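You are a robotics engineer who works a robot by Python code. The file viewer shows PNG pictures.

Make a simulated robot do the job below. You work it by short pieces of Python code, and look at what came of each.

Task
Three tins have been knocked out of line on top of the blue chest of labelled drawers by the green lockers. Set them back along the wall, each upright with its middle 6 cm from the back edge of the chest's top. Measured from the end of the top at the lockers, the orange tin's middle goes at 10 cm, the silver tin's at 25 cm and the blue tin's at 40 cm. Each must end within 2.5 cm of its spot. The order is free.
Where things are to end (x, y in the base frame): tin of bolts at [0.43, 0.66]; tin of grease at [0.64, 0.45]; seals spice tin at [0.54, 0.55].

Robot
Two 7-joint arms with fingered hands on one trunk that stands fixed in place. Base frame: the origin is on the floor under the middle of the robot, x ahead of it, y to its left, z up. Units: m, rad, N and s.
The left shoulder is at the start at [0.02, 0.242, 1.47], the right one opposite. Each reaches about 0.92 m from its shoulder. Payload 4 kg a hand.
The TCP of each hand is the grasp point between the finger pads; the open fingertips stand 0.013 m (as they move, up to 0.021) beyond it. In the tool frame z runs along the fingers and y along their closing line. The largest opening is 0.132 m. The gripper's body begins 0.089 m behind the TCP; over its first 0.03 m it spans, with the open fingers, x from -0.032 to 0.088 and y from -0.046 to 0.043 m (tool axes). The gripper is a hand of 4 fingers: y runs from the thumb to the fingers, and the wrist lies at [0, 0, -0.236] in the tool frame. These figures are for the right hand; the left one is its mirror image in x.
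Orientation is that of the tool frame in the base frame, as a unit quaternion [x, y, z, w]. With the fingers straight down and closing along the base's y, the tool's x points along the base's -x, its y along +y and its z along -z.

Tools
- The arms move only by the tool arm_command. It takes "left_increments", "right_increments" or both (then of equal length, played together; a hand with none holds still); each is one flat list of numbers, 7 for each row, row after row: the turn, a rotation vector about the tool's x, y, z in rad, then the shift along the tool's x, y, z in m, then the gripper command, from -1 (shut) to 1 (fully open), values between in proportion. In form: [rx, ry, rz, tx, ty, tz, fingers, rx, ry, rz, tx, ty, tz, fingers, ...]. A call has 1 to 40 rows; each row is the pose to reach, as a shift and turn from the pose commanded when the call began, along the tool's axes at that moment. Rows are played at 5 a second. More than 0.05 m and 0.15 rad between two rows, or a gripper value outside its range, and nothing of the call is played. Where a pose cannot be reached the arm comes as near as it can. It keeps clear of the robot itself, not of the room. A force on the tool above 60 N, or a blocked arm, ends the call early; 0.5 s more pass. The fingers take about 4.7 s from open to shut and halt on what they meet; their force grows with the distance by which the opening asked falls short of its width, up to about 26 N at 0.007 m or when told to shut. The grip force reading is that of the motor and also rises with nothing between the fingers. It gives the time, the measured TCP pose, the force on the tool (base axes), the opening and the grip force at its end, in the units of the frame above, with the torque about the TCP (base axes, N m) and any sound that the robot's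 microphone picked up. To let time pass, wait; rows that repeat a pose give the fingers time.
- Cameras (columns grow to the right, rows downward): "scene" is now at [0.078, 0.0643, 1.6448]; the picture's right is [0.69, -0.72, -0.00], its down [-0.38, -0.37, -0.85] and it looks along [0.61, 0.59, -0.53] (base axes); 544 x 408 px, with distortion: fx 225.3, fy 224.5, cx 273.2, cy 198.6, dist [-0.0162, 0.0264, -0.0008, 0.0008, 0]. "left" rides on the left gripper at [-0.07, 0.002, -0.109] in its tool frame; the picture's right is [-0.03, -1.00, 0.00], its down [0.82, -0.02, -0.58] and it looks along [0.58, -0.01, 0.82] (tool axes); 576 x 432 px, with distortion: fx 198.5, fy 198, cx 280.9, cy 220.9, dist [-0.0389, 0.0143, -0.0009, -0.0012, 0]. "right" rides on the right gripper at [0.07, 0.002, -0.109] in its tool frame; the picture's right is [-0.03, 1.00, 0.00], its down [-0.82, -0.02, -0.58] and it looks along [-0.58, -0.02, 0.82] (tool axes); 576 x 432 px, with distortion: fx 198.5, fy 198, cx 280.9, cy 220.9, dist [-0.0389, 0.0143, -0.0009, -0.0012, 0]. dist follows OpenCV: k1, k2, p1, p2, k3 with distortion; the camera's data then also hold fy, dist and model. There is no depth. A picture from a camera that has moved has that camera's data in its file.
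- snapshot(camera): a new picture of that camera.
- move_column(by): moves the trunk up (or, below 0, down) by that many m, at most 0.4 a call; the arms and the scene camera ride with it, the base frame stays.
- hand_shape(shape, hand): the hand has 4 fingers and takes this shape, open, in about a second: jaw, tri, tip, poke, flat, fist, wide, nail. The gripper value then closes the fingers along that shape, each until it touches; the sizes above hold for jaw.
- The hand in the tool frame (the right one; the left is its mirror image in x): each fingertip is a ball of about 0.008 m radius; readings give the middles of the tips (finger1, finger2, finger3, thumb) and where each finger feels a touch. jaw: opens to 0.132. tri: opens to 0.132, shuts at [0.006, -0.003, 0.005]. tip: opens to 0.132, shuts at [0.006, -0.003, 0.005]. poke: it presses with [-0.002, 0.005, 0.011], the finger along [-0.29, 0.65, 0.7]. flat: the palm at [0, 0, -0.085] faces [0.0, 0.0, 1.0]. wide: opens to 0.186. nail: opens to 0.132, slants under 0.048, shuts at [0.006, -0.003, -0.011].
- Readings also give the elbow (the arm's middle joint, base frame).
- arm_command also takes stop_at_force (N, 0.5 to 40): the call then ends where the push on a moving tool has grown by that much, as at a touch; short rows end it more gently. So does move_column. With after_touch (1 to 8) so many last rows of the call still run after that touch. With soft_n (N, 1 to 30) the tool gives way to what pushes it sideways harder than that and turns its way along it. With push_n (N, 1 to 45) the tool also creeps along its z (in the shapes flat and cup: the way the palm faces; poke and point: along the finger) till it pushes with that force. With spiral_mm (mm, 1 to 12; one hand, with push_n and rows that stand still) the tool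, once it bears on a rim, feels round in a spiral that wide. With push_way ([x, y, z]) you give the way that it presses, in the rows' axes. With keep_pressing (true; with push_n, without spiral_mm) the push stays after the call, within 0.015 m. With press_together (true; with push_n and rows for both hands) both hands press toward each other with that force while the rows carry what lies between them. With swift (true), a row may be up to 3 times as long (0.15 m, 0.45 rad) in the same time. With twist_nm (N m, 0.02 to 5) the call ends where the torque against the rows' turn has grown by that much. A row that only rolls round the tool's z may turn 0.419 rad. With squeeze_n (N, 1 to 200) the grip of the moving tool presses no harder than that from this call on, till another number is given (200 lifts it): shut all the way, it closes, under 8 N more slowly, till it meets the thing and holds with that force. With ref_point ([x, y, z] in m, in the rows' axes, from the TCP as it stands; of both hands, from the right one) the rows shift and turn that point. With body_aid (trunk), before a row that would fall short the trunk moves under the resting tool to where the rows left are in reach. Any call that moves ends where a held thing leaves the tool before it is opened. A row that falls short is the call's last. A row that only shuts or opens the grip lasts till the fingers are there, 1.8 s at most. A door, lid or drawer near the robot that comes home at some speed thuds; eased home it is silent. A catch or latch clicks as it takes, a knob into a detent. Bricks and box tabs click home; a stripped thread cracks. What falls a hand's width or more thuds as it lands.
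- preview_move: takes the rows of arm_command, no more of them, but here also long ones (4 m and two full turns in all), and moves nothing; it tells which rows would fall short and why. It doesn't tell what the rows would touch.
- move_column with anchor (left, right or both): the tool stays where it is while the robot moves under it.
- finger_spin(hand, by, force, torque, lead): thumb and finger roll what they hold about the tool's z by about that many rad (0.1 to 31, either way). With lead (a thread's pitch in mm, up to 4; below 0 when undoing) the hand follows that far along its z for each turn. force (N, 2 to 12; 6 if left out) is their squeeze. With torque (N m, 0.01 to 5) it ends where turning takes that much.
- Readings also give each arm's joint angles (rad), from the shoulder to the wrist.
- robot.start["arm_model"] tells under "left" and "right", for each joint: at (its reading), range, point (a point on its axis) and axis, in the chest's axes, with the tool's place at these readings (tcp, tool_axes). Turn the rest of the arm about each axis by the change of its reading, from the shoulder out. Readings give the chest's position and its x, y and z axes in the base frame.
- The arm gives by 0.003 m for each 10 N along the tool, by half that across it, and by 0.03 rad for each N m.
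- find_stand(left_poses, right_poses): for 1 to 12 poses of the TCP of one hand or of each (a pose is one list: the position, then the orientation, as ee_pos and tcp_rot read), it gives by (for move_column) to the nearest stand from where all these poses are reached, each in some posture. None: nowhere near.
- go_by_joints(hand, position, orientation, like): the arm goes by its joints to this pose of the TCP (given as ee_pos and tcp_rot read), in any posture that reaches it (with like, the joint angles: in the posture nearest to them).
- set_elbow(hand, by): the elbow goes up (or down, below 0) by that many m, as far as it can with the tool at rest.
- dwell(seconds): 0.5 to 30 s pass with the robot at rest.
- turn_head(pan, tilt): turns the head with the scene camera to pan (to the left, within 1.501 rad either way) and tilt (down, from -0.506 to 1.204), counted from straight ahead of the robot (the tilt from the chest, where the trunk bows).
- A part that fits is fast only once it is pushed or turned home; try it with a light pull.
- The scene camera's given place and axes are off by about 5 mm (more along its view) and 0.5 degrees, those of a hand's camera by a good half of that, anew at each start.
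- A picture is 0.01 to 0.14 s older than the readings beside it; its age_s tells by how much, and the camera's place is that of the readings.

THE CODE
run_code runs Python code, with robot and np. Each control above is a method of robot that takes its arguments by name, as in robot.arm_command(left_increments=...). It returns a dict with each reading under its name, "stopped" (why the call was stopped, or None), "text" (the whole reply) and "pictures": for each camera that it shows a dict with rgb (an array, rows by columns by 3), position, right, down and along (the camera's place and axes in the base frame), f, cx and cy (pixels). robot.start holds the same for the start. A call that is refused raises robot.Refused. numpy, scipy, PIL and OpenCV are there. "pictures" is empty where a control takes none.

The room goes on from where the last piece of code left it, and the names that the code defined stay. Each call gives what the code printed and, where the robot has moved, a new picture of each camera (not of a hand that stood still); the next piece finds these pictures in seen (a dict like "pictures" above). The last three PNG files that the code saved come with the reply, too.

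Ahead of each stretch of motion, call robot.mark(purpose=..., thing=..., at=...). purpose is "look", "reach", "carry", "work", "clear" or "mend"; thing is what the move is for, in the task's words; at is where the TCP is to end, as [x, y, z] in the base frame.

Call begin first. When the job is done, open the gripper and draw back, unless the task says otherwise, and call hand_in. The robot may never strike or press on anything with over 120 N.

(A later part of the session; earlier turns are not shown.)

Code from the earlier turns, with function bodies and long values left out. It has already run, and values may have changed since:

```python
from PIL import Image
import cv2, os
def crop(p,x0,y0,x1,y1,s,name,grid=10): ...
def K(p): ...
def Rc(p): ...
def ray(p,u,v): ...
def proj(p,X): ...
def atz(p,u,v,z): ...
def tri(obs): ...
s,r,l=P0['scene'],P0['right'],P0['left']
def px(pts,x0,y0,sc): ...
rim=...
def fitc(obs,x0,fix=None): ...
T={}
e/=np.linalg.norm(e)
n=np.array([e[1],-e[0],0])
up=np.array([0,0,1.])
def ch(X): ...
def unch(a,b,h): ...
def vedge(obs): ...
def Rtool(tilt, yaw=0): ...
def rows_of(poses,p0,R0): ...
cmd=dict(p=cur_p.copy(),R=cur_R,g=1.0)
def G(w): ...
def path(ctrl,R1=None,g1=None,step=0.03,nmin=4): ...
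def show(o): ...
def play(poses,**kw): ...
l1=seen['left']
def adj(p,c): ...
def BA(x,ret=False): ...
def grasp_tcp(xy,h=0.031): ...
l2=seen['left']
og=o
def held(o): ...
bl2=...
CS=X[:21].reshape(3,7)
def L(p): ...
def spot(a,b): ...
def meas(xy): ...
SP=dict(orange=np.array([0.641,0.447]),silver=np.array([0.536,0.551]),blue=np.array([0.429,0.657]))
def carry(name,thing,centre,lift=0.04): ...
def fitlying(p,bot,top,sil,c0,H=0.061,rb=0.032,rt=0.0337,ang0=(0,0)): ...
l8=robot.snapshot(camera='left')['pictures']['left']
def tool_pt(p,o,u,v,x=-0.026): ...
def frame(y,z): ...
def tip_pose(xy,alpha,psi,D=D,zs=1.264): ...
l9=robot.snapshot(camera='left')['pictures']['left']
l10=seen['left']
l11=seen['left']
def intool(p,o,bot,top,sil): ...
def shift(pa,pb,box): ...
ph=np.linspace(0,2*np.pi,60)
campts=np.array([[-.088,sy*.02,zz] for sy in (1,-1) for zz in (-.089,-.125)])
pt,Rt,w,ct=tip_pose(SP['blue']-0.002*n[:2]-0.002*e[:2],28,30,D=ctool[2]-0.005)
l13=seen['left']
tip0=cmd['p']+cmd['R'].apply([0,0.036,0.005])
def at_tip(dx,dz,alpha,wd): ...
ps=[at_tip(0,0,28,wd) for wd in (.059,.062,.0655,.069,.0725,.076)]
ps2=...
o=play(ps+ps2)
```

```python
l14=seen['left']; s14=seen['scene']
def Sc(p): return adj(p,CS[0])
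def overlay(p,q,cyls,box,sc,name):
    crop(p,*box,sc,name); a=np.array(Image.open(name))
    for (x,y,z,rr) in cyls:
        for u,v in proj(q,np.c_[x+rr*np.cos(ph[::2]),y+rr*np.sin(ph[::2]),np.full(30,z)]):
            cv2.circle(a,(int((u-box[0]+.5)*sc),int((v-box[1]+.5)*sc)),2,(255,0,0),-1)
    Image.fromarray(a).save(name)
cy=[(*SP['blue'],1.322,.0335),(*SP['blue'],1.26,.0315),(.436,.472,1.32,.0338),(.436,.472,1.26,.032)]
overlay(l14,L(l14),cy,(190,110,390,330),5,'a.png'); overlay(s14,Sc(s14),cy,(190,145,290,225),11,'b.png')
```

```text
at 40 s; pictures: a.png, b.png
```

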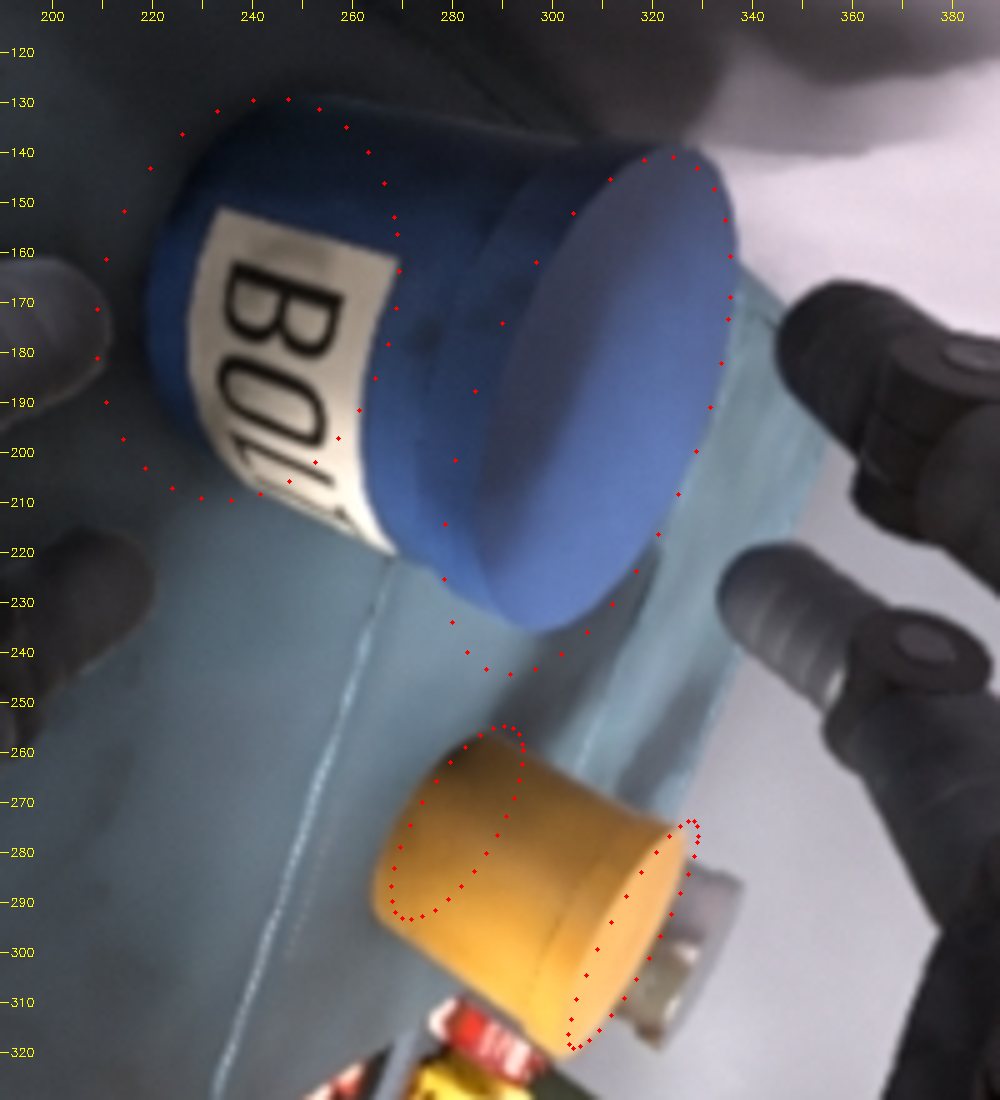

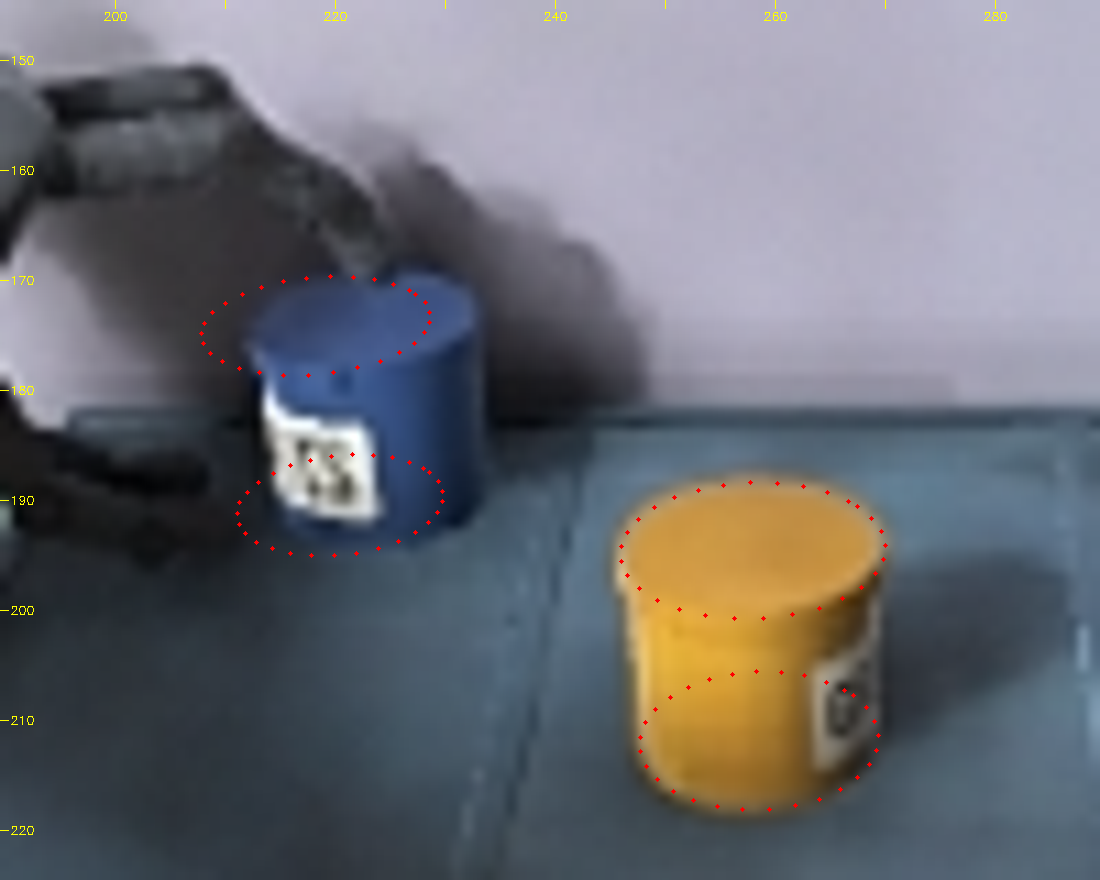

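```python
rl=px([(672,146),(712,168),(736,235),(735,320),(710,420),(670,520),(615,592),(545,632),(497,595),(478,510),(495,400),(535,295),(590,205),(632,162)],190,110,5)
rs=px([(248,338),(280,300),(400,271),(450,278),(478,308),(455,340),(400,362),(330,372),(275,364)],190,145,11)
x,er=fitc([(L(l14),rl),(Sc(s14),rs)],[*SP['blue'],1.322,.0335]); print(x,er,meas(x),x[:2]-[.43,.66])
x,er=fitc([(L(l14),rl)],[*SP['blue'],1.322,.0335],{3:.0335}); print(x,er,meas(x),x[:2]-[.43,.66])
x,er=fitc([(Sc(s14),rs)],[*SP['blue'],1.322,.0335],{2:1.322}); print(x,er,meas(x),x[:2]-[.43,.66])
for uv in ((333,181.4),(196,181.5)): print(atz(Sc(s),*uv,1.26))
print(atz(L(l2),500.5,59.5,1.26),atz(L(l1),429,65.5,1.26),atz(L(l8),50,68,1.26),atz(L(l9),76,91,1.26),atz(L(l10),79,155,1.26))
```

```text
[0.4405 0.6539 1.3194 0.0338] 0.0025524316819772607 [0.3885 0.0489] [ 0.0105 -0.0061]
[0.4377 0.6536 1.3195 0.0335] 0.0007801531016861448 [0.3903 0.0512] [ 0.0077 -0.0064]
[0.4411 0.65   1.322  0.034 ] 0.0016239661687330455 [0.3853 0.0513] [ 0.0111 -0.01  ]
[0.7611 0.4191 1.26  ]
[0.4029 0.774  1.26  ]
[0.7574 0.4169 1.26  ] [0.7555 0.4184 1.26  ] [0.3982 0.7722 1.26  ] [0.3986 0.7716 1.26  ] [0.4001 0.7712 1.26  ]
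at 40 s; pictures: none, as the robot has not moved
```

```python
ZS=1.26
BR2=np.array([0.757,0.418]); e2=np.array([-0.711,0.703]); e2/=np.linalg.norm(e2); n2=np.array([e2[1],-e2[0]])
def meas(xy): d=np.array(xy[:2])-BR2; return np.array([d@e2,-d@n2])
SP['orange']=np.array([0.642,0.447]); SP['silver']=np.array([0.537,0.551])
TIN=dict(blue=[0.439,0.653,1.322,.034],orange=[0.4355,0.4725,1.322,.034],silver=[0.488,0.332,1.326,.037])
def handpts(g):
    wd=(g+1)*0.066; y0=wd/2+.008; y1=np.interp(wd,[0,.055,.1,.132],[.021,.048,.064,.071]); y2=np.interp(wd,[0,.055,.1,.132],[.037,.056,.063,.061])
    c=np.array([[y0,.005],[y1,-.017],[(y1+y2)/2,-.033],[y2,-.049],[.035,-.085]])
    return np.array([[sx*.018,sy*a,b] for sx in (1,-1) for sy in (1,-1) for a,b in c])
def clear(ps,skip=()):
    out={}
    for p,R,g in ps:
        Q=R.apply(handpts(g))+p
        for k,(x,y,z,rr) in TIN.items():
            if k in skip: continue
            d=np.hypot(np.maximum(np.hypot(Q[:,0]-x,Q[:,1]-y)-rr,0),np.maximum(Q[:,2]-z,0)).min()-.009; out[k]=min(out.get(k,9),round(float(d),4))
        A=np.vstack([Q,R.apply(campts)+p]); out['wall']=min(out.get('wall',9),round(float((-(A[:,:2]-BR2)@n2).min()),4)); out['top']=min(out.get('top',9),round(float(Q[:,2].min()-.009-ZS),4))
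    return out
Rg=Rtool(25,1.3); zt=Rg.apply([0,0,1])
go=grasp_tcp(TIN['orange'],0.033); pre=go-0.07*zt
ps=path([cmd['p']+0.03*w+0.075*up,pre-0.045*zt+0.02*e,pre],Rg,G(0.095),step=0.03)
c=clear(ps[1:]); print(len(ps),c)
if min(c.values())>0.002:
    robot.mark(purpose='reach',thing='orange tin of grease',at=[float(v) for v in go])
    o=play(ps)
```

```text
15 {'blue': 0.0195, 'orange': 0.0375, 'silver': 0.0419, 'wall': 0.0261, 'top': 0.0177}
stopped None | t 43.9 | pos [0.4138, 0.4504, 1.36] ch [ 0.2637 -0.2204  0.103 ] | rot err [-0.255  -0.35   -0.2615]
  F [-0.7, -0.3, -0.3] T [0.01, -0.01, 0.01] w 0.0937 grip 0.0
at 44 s; pictures: scene, left
```

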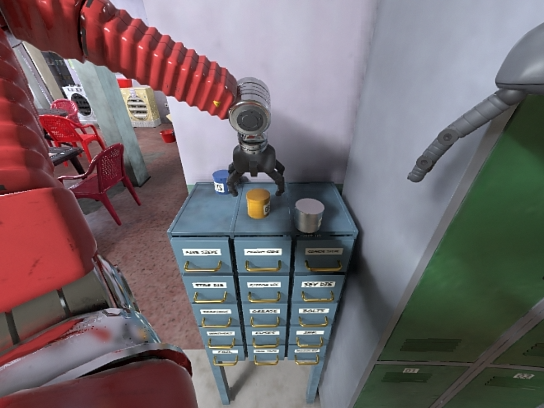

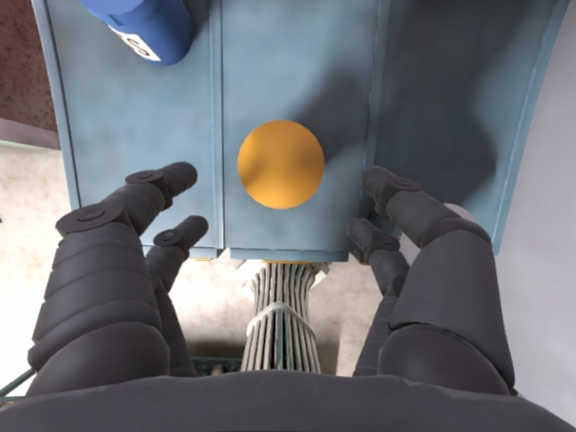

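```python
l15=seen['left']
def orange_rim(p):
    a=p['rgb'].astype(int); m=((a[...,0]-a[...,2])>35).astype(np.uint8)
    cs=cv2.findContours(m,cv2.RETR_EXTERNAL,cv2.CHAIN_APPROX_NONE)[0]
    c=[c for c in cs if cv2.pointPolygonTest(c,(281,180),False)>0][0][:,0]; return [tuple(map(float,v)) for v in c[::8]]
ro=orange_rim(l15)
for zz in (1.318,1.320,1.322): print(fitc([(L(l15),ro)],TIN['orange'],{2:zz}))
print('blue before grip',fitc([(L(l1),rim['blue'][-1][1])],T['blue'],{2:1.322}),'in grip',fitc([(L(l2),bl2)],T['blue'],{2:1.322}),held(og)[0])
print('blue two views',fitc([(L(l1),rim['blue'][-1][1]),(L(l2),bl2)],T['blue']))
print('orange views',fitc([(L(l15),ro),(L(l),rim['orange'][2][1]),(L(l1),rim['orange'][3][1])],TIN['orange']))
```

```text
(array([0.4331, 0.4718, 1.318 , 0.0346]), np.float64(0.00029967611812518625))
(array([0.433 , 0.4717, 1.32  , 0.0342]), np.float64(0.0002960238772154664))
(array([0.4329, 0.4715, 1.322 , 0.0337]), np.float64(0.0002923716363057515))
blue before grip (array([0.5704, 0.4614, 1.322 , 0.0345]), np.float64(0.0004151768634708194)) in grip (array([0.5716, 0.4606, 1.322 , 0.0351]), np.float64(0.0003000241618381209)) [0.5734 0.4606 0.0384]
blue two views (array([0.571 , 0.461 , 1.3229, 0.0346]), np.float64(0.0006760533332813276))
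orange views (array([0.4331, 0.4715, 1.3248, 0.0331]), np.float64(0.0006523332427110632))
at 44 s; pictures: none, as the robot has not moved
```

```python
TIN['orange'][:2]=[0.4338,0.4715]
go=grasp_tcp(TIN['orange'],0.033)
robot.mark(purpose='reach',thing='orange tin of grease',at=[float(v) for v in go])
o=play(path([go],step=0.022)+[(go,Rg,G(0.049))]*2)
print(o['left_fingertips'],o.get('left_touch'),held(o))
```

```text
stopped None | t 47.0 | pos [0.4328, 0.4695, 1.2986] ch [ 0.2643 -0.1935  0.0416] | rot err [-0.1289 -0.3167 -0.1812]
  F [-0.5, 0.1, -0.9] T [0.02, 0.0, 0.0] w 0.0539 grip 16.3
[[-0.0181, 0.0327, 0.0046], [0.0186, 0.0335, 0.0052], [0.0186, -0.0357, 0.0046], [-0.019, -0.0347, 0.0047]] [[-0.0158, 0.0291, 0.004], [0.0169, 0.0292, 0.005], [0.0157, -0.031, 0.0057], [-0.0168, -0.03, 0.0033]] (array([0.4344, 0.4695, 0.038 ]), array([-0.,  0., -0.,  0.]))
at 47 s; pictures: scene, left
```

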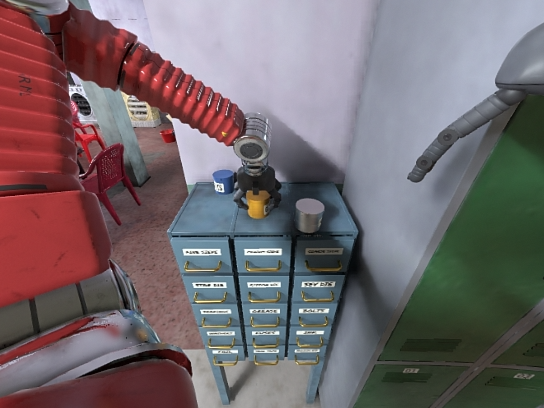

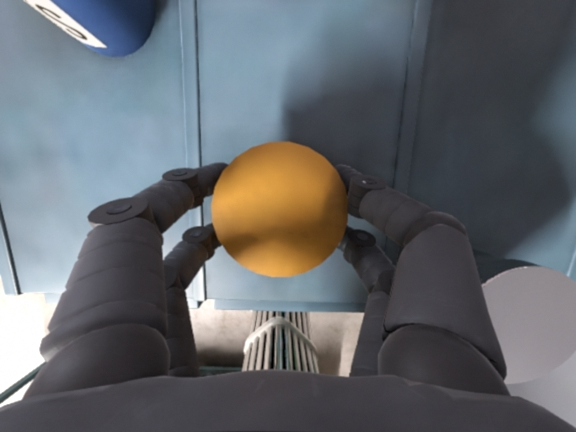

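```python
l16=seen['left']; c_or=held(o)[0][:2]; z_grip=o['left_ee_pos'][2]
p0=cmd['p'].copy(); d=np.r_[SP['orange']-c_or,0]; p1=p0+d
robot.mark(purpose='carry',thing='orange tin of grease',at=[float(v) for v in p1])
o=play(path([p0+0.012*up,p0+0.014*up+0.08*d],step=0.008))
print(o['left_fingertips'],o.get('left_touch'),held(o))
```

```text
stopped None | t 48.3 | pos [0.4496, 0.4684, 1.3104] ch [ 0.2518 -0.1821  0.0534] | rot err [-0.255  -0.35   -0.2615]
  F [0.8, -0.2, -1.6] T [-0.01, -0.04, 0.01] w 0.0539 grip 15.7
[[-0.0181, 0.0327, 0.0046], [0.0186, 0.0335, 0.0052], [0.0186, -0.0357, 0.0046], [-0.019, -0.0347, 0.0047]] [[-0.0158, 0.0295, 0.0037], [0.0178, 0.0294, 0.0046], [0.016, -0.0299, 0.0055], [-0.0169, -0.03, 0.0044]] (array([0.4512, 0.4684, 0.038 ]), array([-0.,  0., -0.,  0.]))
at 48 s; pictures: scene, left
```

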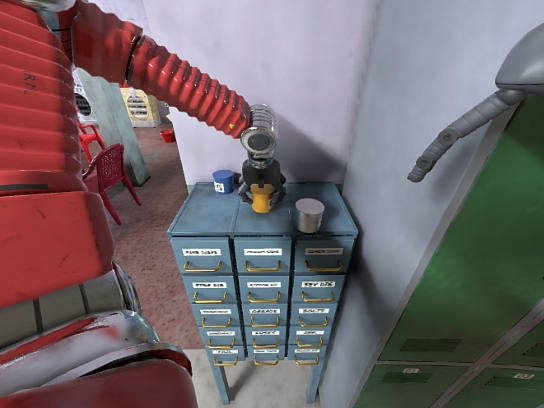

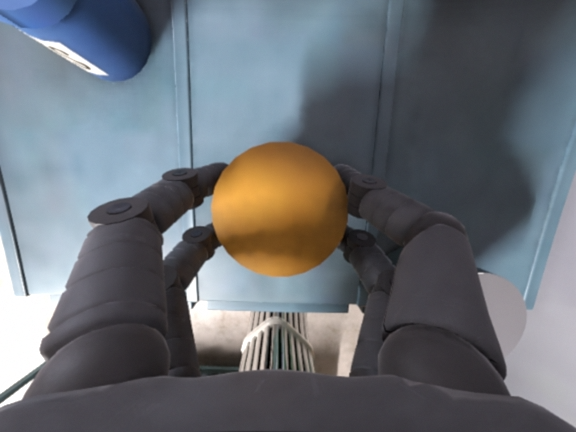

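```python
ps=path([p0+0.5*d+0.026*up,p1+0.022*up,p1+0.005*up],step=0.022); print(len(ps),clear(ps,('orange',)))
ft0=np.array(o['left_fingertips'])
o=play(ps); print(o['left_fingertips'],held(o))
if not o['stopped'] and np.abs(np.array(o['left_fingertips'])-ft0).max()<0.003:
    o=play([(p1+h*up,Rg,cmd['g']) for h in (.003,.0015,0,-.001,-.002,-.003)],stop_at_force=2.0)
    print(o['left_ee_pos'][2]-z_grip,o['left_fingertips'],held(o),meas(held(o)[0]))
```

```text
14 {'blue': 0.1052, 'silver': 0.0322, 'wall': 0.0192, 'top': 0.0214}
stopped None | t 51.5 | pos [0.6438, 0.4477, 1.3015] ch [ 0.1021 -0.0567  0.0445] | rot err [-0.255  -0.35   -0.2615]
  F [0.2, -0.9, -1.0] T [-0.01, 0.0, 0.0] w 0.0536 grip 15.6
[[-0.0181, 0.0327, 0.0046], [0.0186, 0.0335, 0.0052], [0.0186, -0.0357, 0.0046], [-0.019, -0.0347, 0.0047]] (array([0.6454, 0.4477, 0.038 ]), array([-0.,  0., -0.,  0.]))
stopped stopped in row 4 (left hand): the force on the tool changed by as much as was asked; the commanded pose now lies on the row's line, as far along as the tool got | t 52.7 | pos [0.642, 0.448, 1.2978] ch [ 0.1036 -0.0578  0.0408] | rot err [-0.3411 -0.1437 -0.2425]
  F [-0.6, -0.8, -1.4] T [-0.01, -0.01, -0.02] w 0.0533 grip 16.3
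-0.0007999999999999119 [[-0.0181, 0.0327, 0.0046], [0.0186, 0.0335, 0.0052], [0.0186, -0.0357, 0.0046], [-0.019, -0.0347, 0.0047]] (array([0.6436, 0.448 , 0.0381]), array([-0.0001,  0.0001, -0.0001,  0.0001])) [0.1017 0.0584]
at 53 s; pictures: scene, left
```

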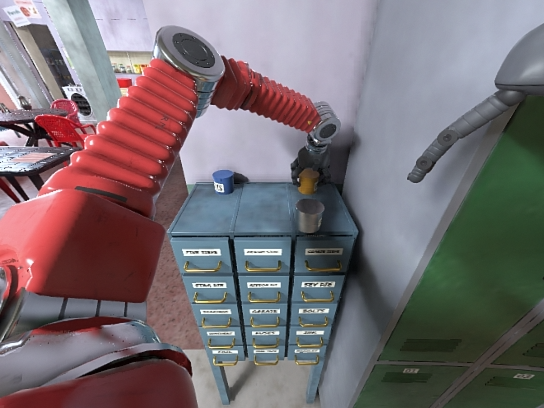

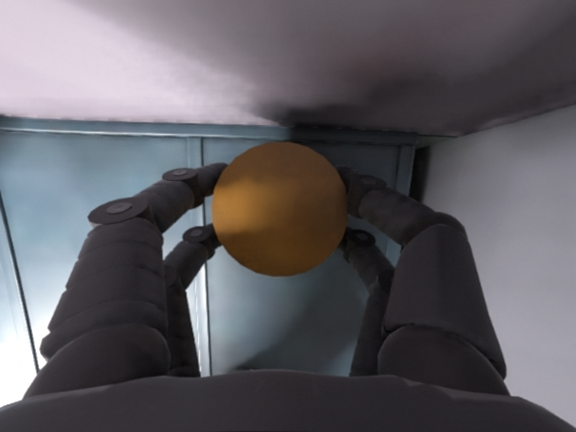

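```python
TIN['orange'][:2]=held(o)[0][:2]
gs=grasp_tcp([0.4865,0.3315],0.033); pre=gs-0.07*zt
robot.mark(purpose='clear',thing='orange tin of grease',at=[float(v) for v in cmd['p']-0.07*zt])
o=play([(cmd['p'],cmd['R'],G(0.086))])
if o['left_width']>0.078:
    ps=path([cmd['p']-0.085*zt,pre+0.02*up+0.02*n,pre],Rg,G(0.10),step=0.028); c=clear(ps); print(len(ps),c)
    if min(c.values())>0.003:
        robot.mark(purpose='reach',thing='silver seals spice tin',at=[float(v) for v in gs])
        o=play(ps)
```

```text
stopped None | t 54.3 | pos [0.6424, 0.4476, 1.298] ch [ 0.103  -0.0578  0.041 ] | rot err [-0.1289 -0.3167 -0.1812]
  F [0.4, -0.1, 0.0] T [0.02, 0.02, -0.02] w 0.0835 grip 0.0
15 {'blue': 0.186, 'orange': 0.0081, 'silver': 0.032, 'wall': 0.019, 'top': 0.0195}
stopped None | t 57.8 | pos [0.4622, 0.3084, 1.3605] ch [ 0.1279 -0.2841  0.1035] | rot err [0.0257 0.2129 0.3532]
  F [0.1, -0.7, -0.1] T [0.05, 0.03, -0.02] w 0.0997 grip 0.1
at 58 s; pictures: scene, left
```

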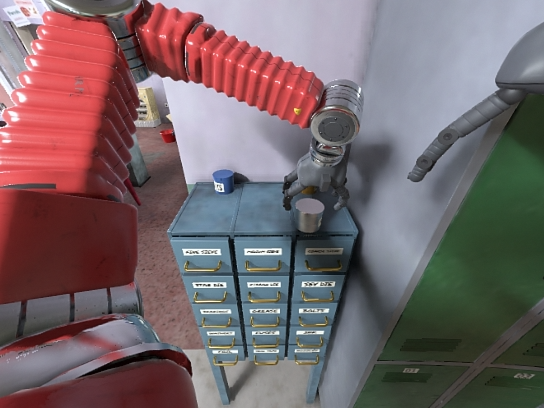

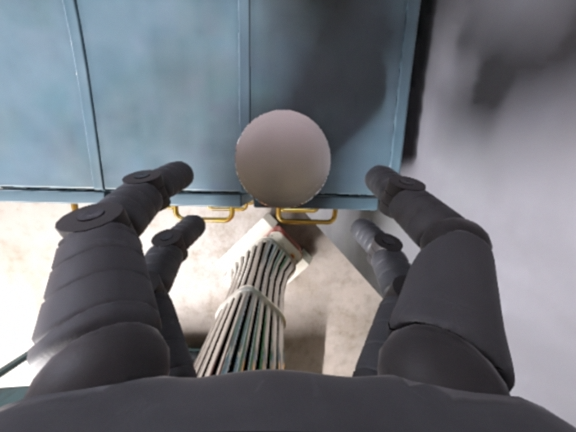

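```python
l17=seen['left']; s17=seen['scene']
crop(l17,220,95,350,225,7,'a.png'); crop(s17,285,185,335,240,18,'b.png'); crop(l14,300,270,350,330,14,'c.png')
```

```text
at 58 s; pictures: a.png, b.png, c.png
```

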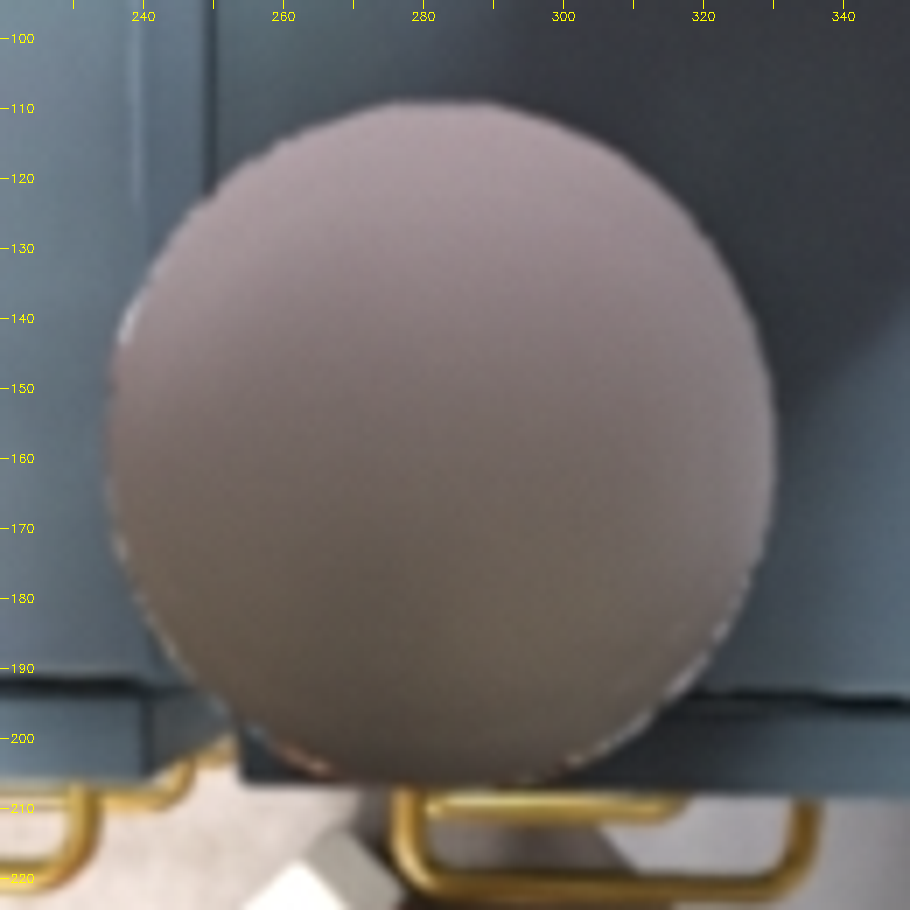

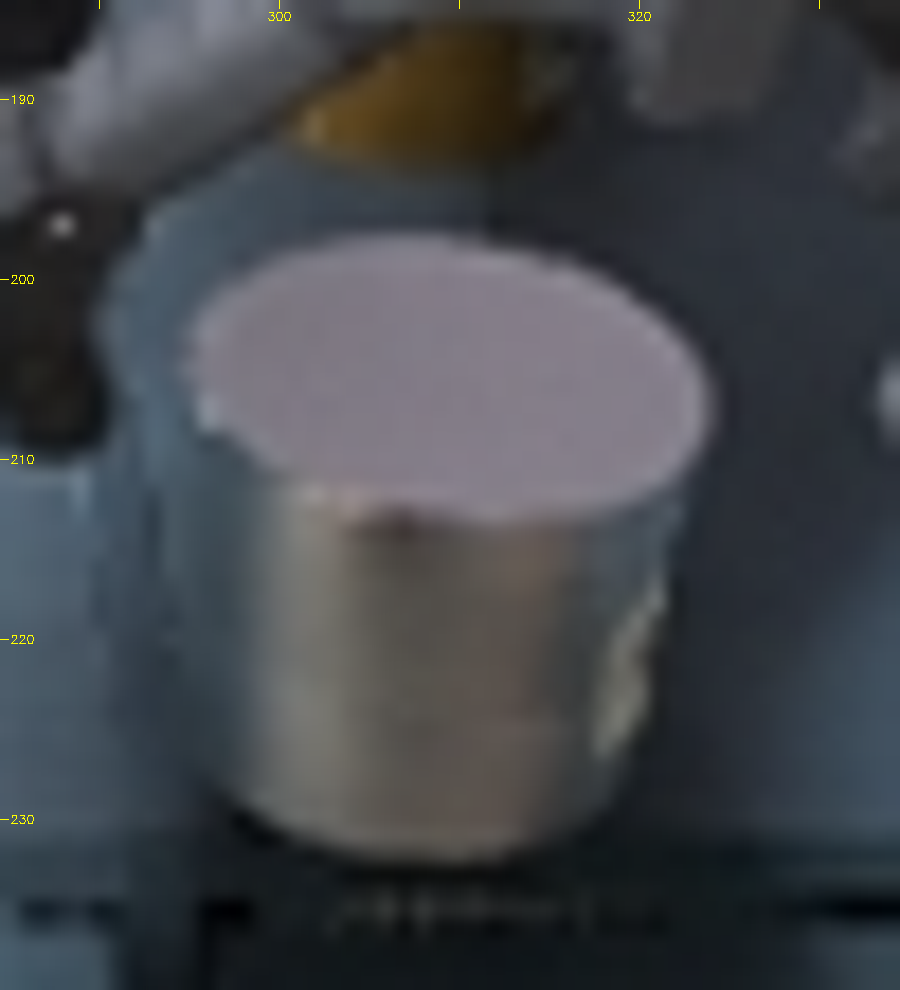

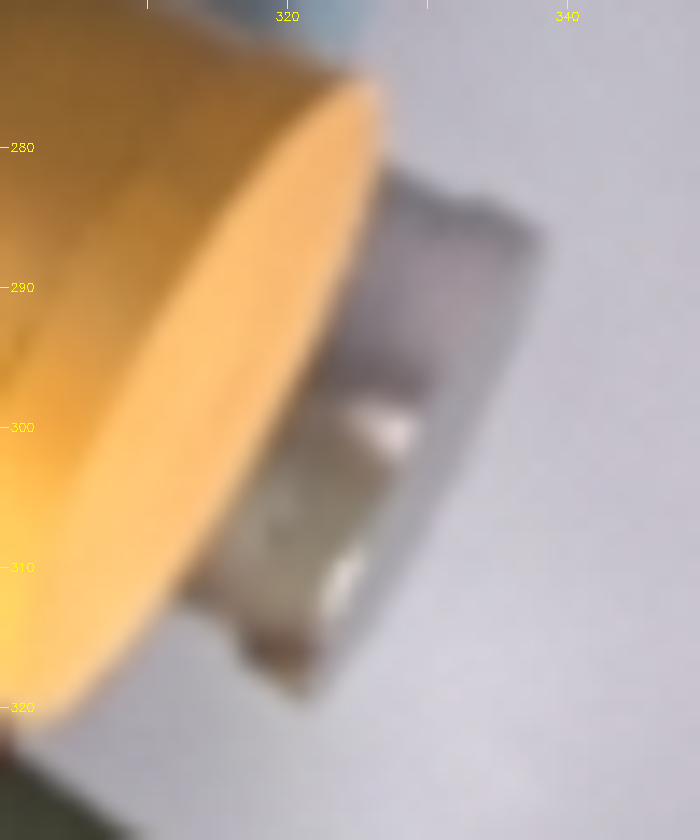

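```python
rsv=px([(105,440),(118,330),(185,215),(280,138),(390,101),(490,101),(610,148),(710,240),(765,360),(777,460),(750,580),(690,695),(590,765),(320,776),(220,712),(135,600)],220,95,7)
x,er=fitc([(L(l17),rsv),(L(l1),rim['silver'][3][1])],TIN['silver']); print(x,er)
for zz in (1.322,1.326): print(fitc([(L(l17),rsv)],TIN['silver'],{2:zz}))
x=fitc([(L(l17),rsv)],TIN['silver'],{2:1.324})[0]
TIN['silver'][:2]=x[:2]+[0.0015,-0.001]
if np.linalg.norm(np.array(TIN['silver'][:2])-[0.4865,0.3315])<0.008:
    gs=grasp_tcp(TIN['silver'],0.033)
    robot.mark(purpose='reach',thing='silver seals spice tin',at=[float(v) for v in gs])
    o=play(path([gs],step=0.022)+[(gs,Rg,G(0.0555))]*2)
    print(o['left_fingertips'],o.get('left_touch'),held(o))
```

```text
[0.4842 0.3321 1.3245 0.0372] 0.00043518359985976766
(array([0.4846, 0.3322, 1.322 , 0.0379]), np.float64(0.00029349697060531614))
(array([0.4842, 0.3319, 1.326 , 0.0369]), np.float64(0.0002861837020661634))
stopped None | t 61.4 | pos [0.4815, 0.3293, 1.2969] ch [ 0.1295 -0.2557  0.0399] | rot err [-0.0402  0.3256  0.2594]
  F [0.7, -0.3, -0.8] T [0.02, 0.03, 0.0] w 0.0592 grip 12.9
[[-0.0181, 0.0364, 0.0049], [0.019, 0.0349, 0.0058], [0.0176, -0.0359, 0.0048], [-0.0185, -0.0394, 0.0046]] [[-0.0158, 0.0304, 0.0043], [0.0161, 0.0313, 0.0063], [0.0157, -0.031, 0.0065], [-0.0167, -0.0371, -0.0079]] (array([0.4856, 0.3321, 0.0403]), array([-0.0006,  0.0006, -0.0006,  0.0006]))
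at 61 s; pictures: scene, left
```

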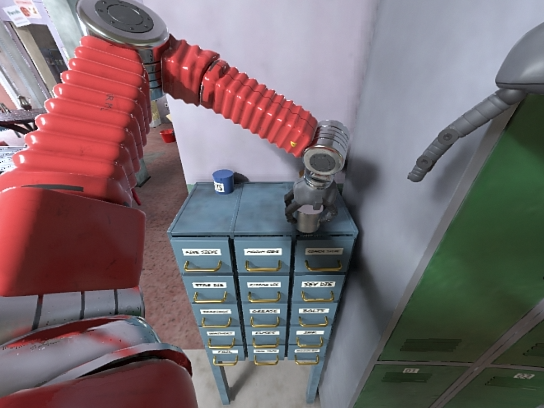

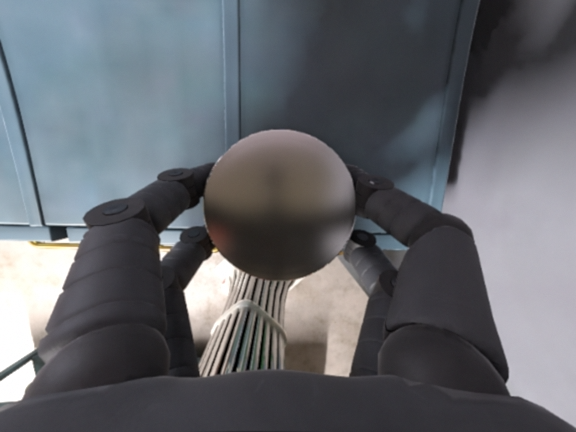

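```python
l18=seen['left']; c_sv=(held(o)[0][:2]+np.array(TIN['silver'][:2]))/2-[0.001,0.0]; z_grip=o['left_ee_pos'][2]; ft0=np.array(o['left_fingertips'])
off=np.array(o['left_ee_pos'])-cmd['p']
p0=cmd['p'].copy(); d=np.r_[SP['silver']-c_sv,0]+[off[0],off[1],0]; p1=p0+d
robot.mark(purpose='carry',thing='silver seals spice tin',at=[float(v) for v in p1])
o=play(path([p0+0.012*up,p0+0.015*up+0.10*d],step=0.01))
print(o['left_fingertips'],o.get('left_touch'),held(o))
l19=robot.snapshot(camera='left')['pictures']['left']
Image.fromarray(np.hstack([l18['rgb'][110:300,185:375],l19['rgb'][110:300,185:375]])).resize((1140,570),Image.BICUBIC).save('a.png')
ok=lambda o: not o['stopped'] and np.abs(np.array(o['left_fingertips'])-ft0).max()<0.0025 and o['left_grasp_force']>8
if ok(o):
    ps=path([p0+0.5*d+0.026*up+0.02*e,p1+0.022*up,p1+0.005*up],step=0.022); c=clear(ps,('silver',)); print(len(ps),c)
    if min(c.values())>0.01:
        o=play(ps); print(o['left_fingertips'],held(o))
        if ok(o):
            o=play([(p1+h*up,Rg,cmd['g']) for h in (.003,.0015,0,-.001,-.002,-.003)],stop_at_force=2.0)
            print(o['left_ee_pos'][2]-z_grip,o['left_fingertips'],held(o),meas(held(o)[0]))
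```

```text
stopped None | t 62.8 | pos [0.4885, 0.3544, 1.3132] ch [ 0.1427 -0.2333  0.0562] | rot err [0.0859 0.3592 0.3399]
  F [-0.6, 0.6, -1.6] T [0.02, 0.0, 0.03] w 0.0587 grip 12.3
[[-0.0181, 0.0364, 0.0049], [0.019, 0.0349, 0.0058], [0.0176, -0.0359, 0.0048], [-0.0178, -0.0388, 0.0053]] [[-0.0165, 0.0304, 0.0046], [0.0163, 0.0313, 0.0058], [0.017, -0.0313, 0.0057], [-0.016, -0.0372, -0.0088]] (array([0.4922, 0.357 , 0.0401]), array([-0.0004,  0.0004, -0.0004,  0.0004]))
15 {'blue': 0.0486, 'orange': 0.053, 'wall': 0.0218, 'top': 0.0214}
stopped None | t 66.0 | pos [0.5314, 0.551, 1.3041] ch [ 0.2545 -0.0659  0.0471] | rot err [-0.0011 -0.0595  0.3141]
  F [-0.1, -0.4, -1.0] T [0.0, 0.0, 0.01] w 0.0587 grip 13.1
[[-0.0181, 0.0364, 0.0049], [0.019, 0.0349, 0.0058], [0.0176, -0.0359, 0.0048], [-0.0195, -0.04, 0.0038]] (array([0.536 , 0.554 , 0.0405]), array([-0.0007,  0.0008, -0.0008,  0.0007]))
stopped stopped in row 6 (left hand): the force on the tool changed by as much as was asked; the commanded pose now lies on the row's line, as far along as the tool got | t 67.8 | pos [0.5337, 0.5491, 1.297] ch [ 0.2516 -0.0656  0.04  ] | rot err [ 0.0793 -0.007   0.1879]
  F [0.7, -0.1, 0.3] T [-0.01, 0.0, 0.01] w 0.0588 grip 12.9
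9.999999999998899e-05 [[-0.0181, 0.0364, 0.0049], [0.019, 0.0349, 0.0058], [0.0176, -0.0359, 0.0048], [-0.0195, -0.04, 0.0038]] (array([0.5383, 0.5521, 0.0405]), array([-0.0007,  0.0008, -0.0008,  0.0007])) [0.2498 0.0584]
at 68 s; pictures: scene, left, a.png
```

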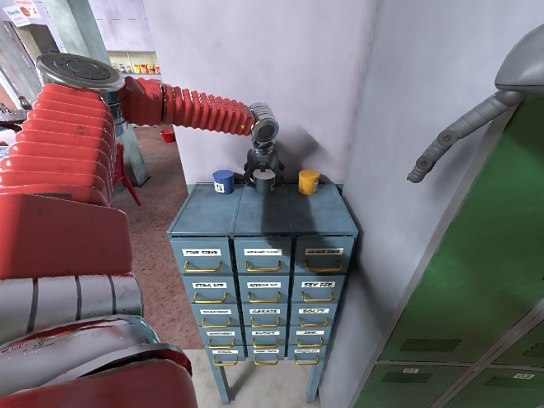

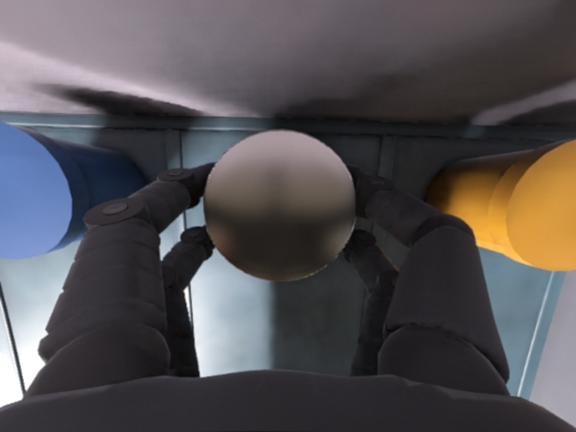

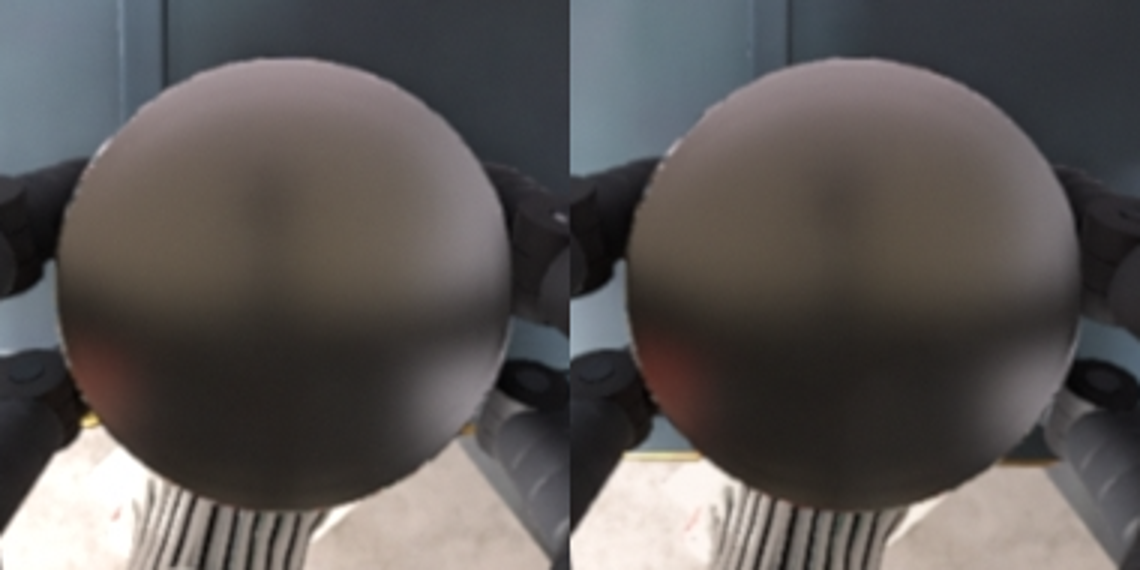

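```python
TIN['silver'][:2]=held(o)[0][:2]
pend=cmd['p']-0.19*zt-0.03*n
robot.mark(purpose='clear',thing='silver seals spice tin',at=[float(v) for v in pend])
o=play([(cmd['p'],cmd['R'],G(0.093))])
if o['left_width']>0.085:
    ps=path([cmd['p']-0.11*zt,pend],Rg,1.0,step=0.028); c=clear(ps); print(len(ps),c)
    if min(c.values())>0.003: o=play(ps)
```

```text
stopped None | t 69.5 | pos [0.5333, 0.5493, 1.2966] ch [ 0.252  -0.0657  0.0396] | rot err [ 0.0191 -0.1532  0.2012]
  F [0.5, -0.4, 0.2] T [-0.02, 0.0, -0.01] w 0.0926 grip 0.1
11 {'blue': 0.0347, 'orange': 0.0435, 'silver': 0.0102, 'wall': 0.0236, 'top': 0.0202}
stopped None | t 72.1 | pos [0.4532, 0.4719, 1.4686] ch [ 0.2518 -0.1771  0.2116] | rot err [ 0.0191 -0.1532  0.2012]
  F [0.0, 0.5, -0.8] T [0.0, 0.0, 0.0] w 0.131 grip 0.2
at 72 s; pictures: scene, left
```

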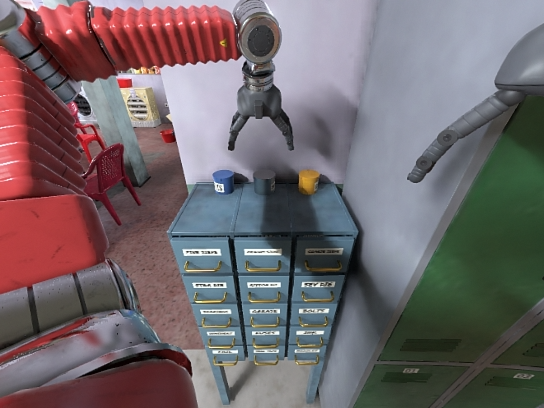

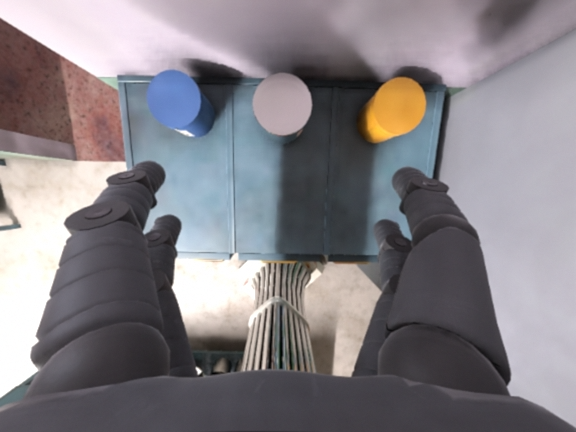

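```python
lf=seen['left']; sf=seen['scene']; q=L(lf)
A=atz(q,446,84.5,1.26)[:2]; B=atz(q,117.5,75,1.26)[:2]; ee=(B-A)/np.linalg.norm(B-A); nn=np.array([ee[1],-ee[0]]); print(A,B)
cy=[]
for k,uv,zz,rr,gv in (('orange',(400,106.5),1.321,.034,(.64,.45)),('silver',(282.5,105),1.3245,.037,(.54,.55)),('blue',(175,100),1.322,.0347,(.43,.66))):
    c=atz(q,*uv,zz)[:2]; print(k,c,'along %.3f from back %.3f, off given spot %.3f'%((c-A)@ee,-(c-A)@nn,np.linalg.norm(c-gv))); cy.append((*c,zz,rr))
overlay(lf,q,cy,(105,55,465,165),4,'a.png'); overlay(sf,Sc(sf),cy,(160,150,370,280),6,'b.png')
```

```text
[0.7544 0.4176] [0.3976 0.7719]
orange [0.6407 0.4499] along 0.103 from back 0.057, off given spot 0.001
silver [0.5311 0.5526] along 0.254 from back 0.062, off given spot 0.009
blue [0.4389 0.6502] along 0.388 from back 0.057, off given spot 0.013
at 72 s; pictures: a.png, b.png
```

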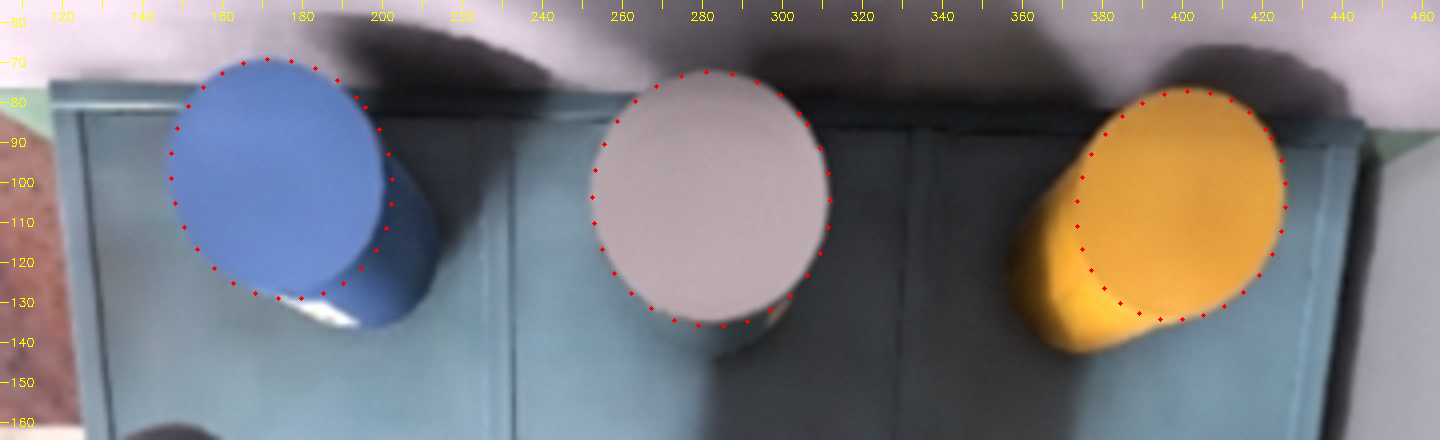

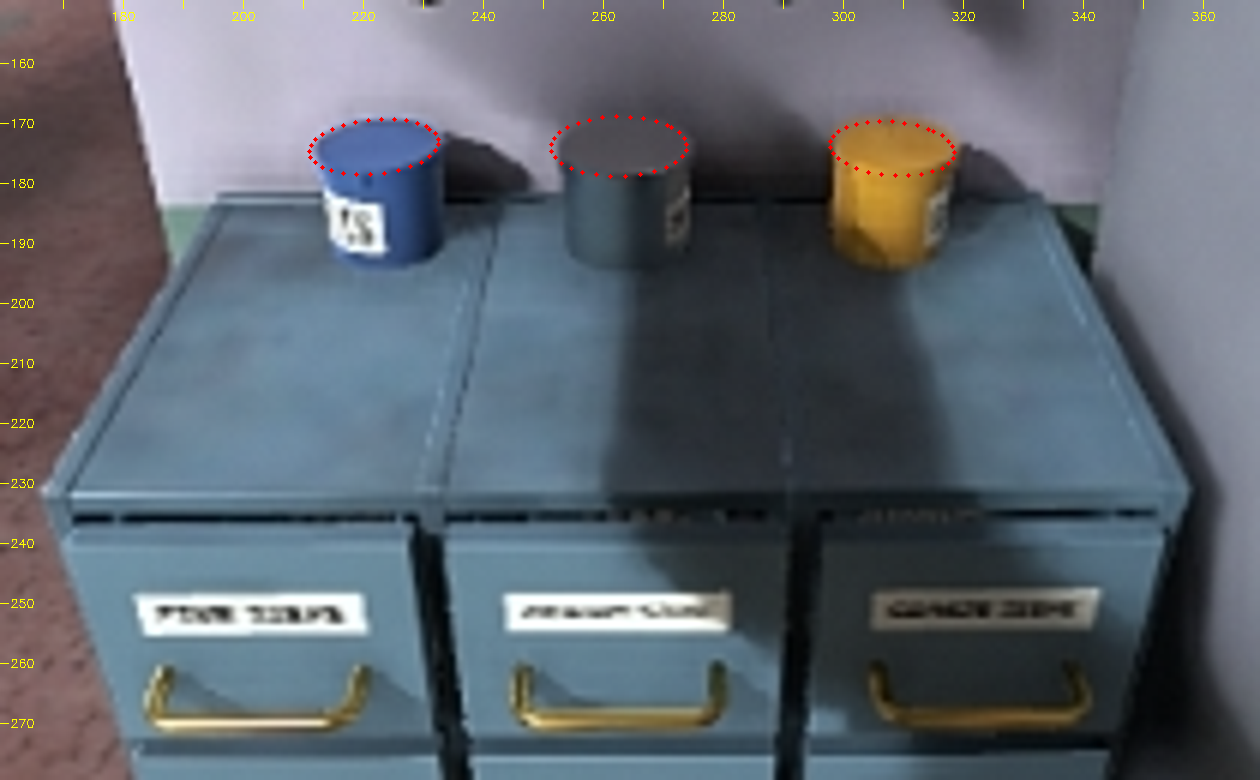

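Request:
hand_in()

```text
Handed in.
```

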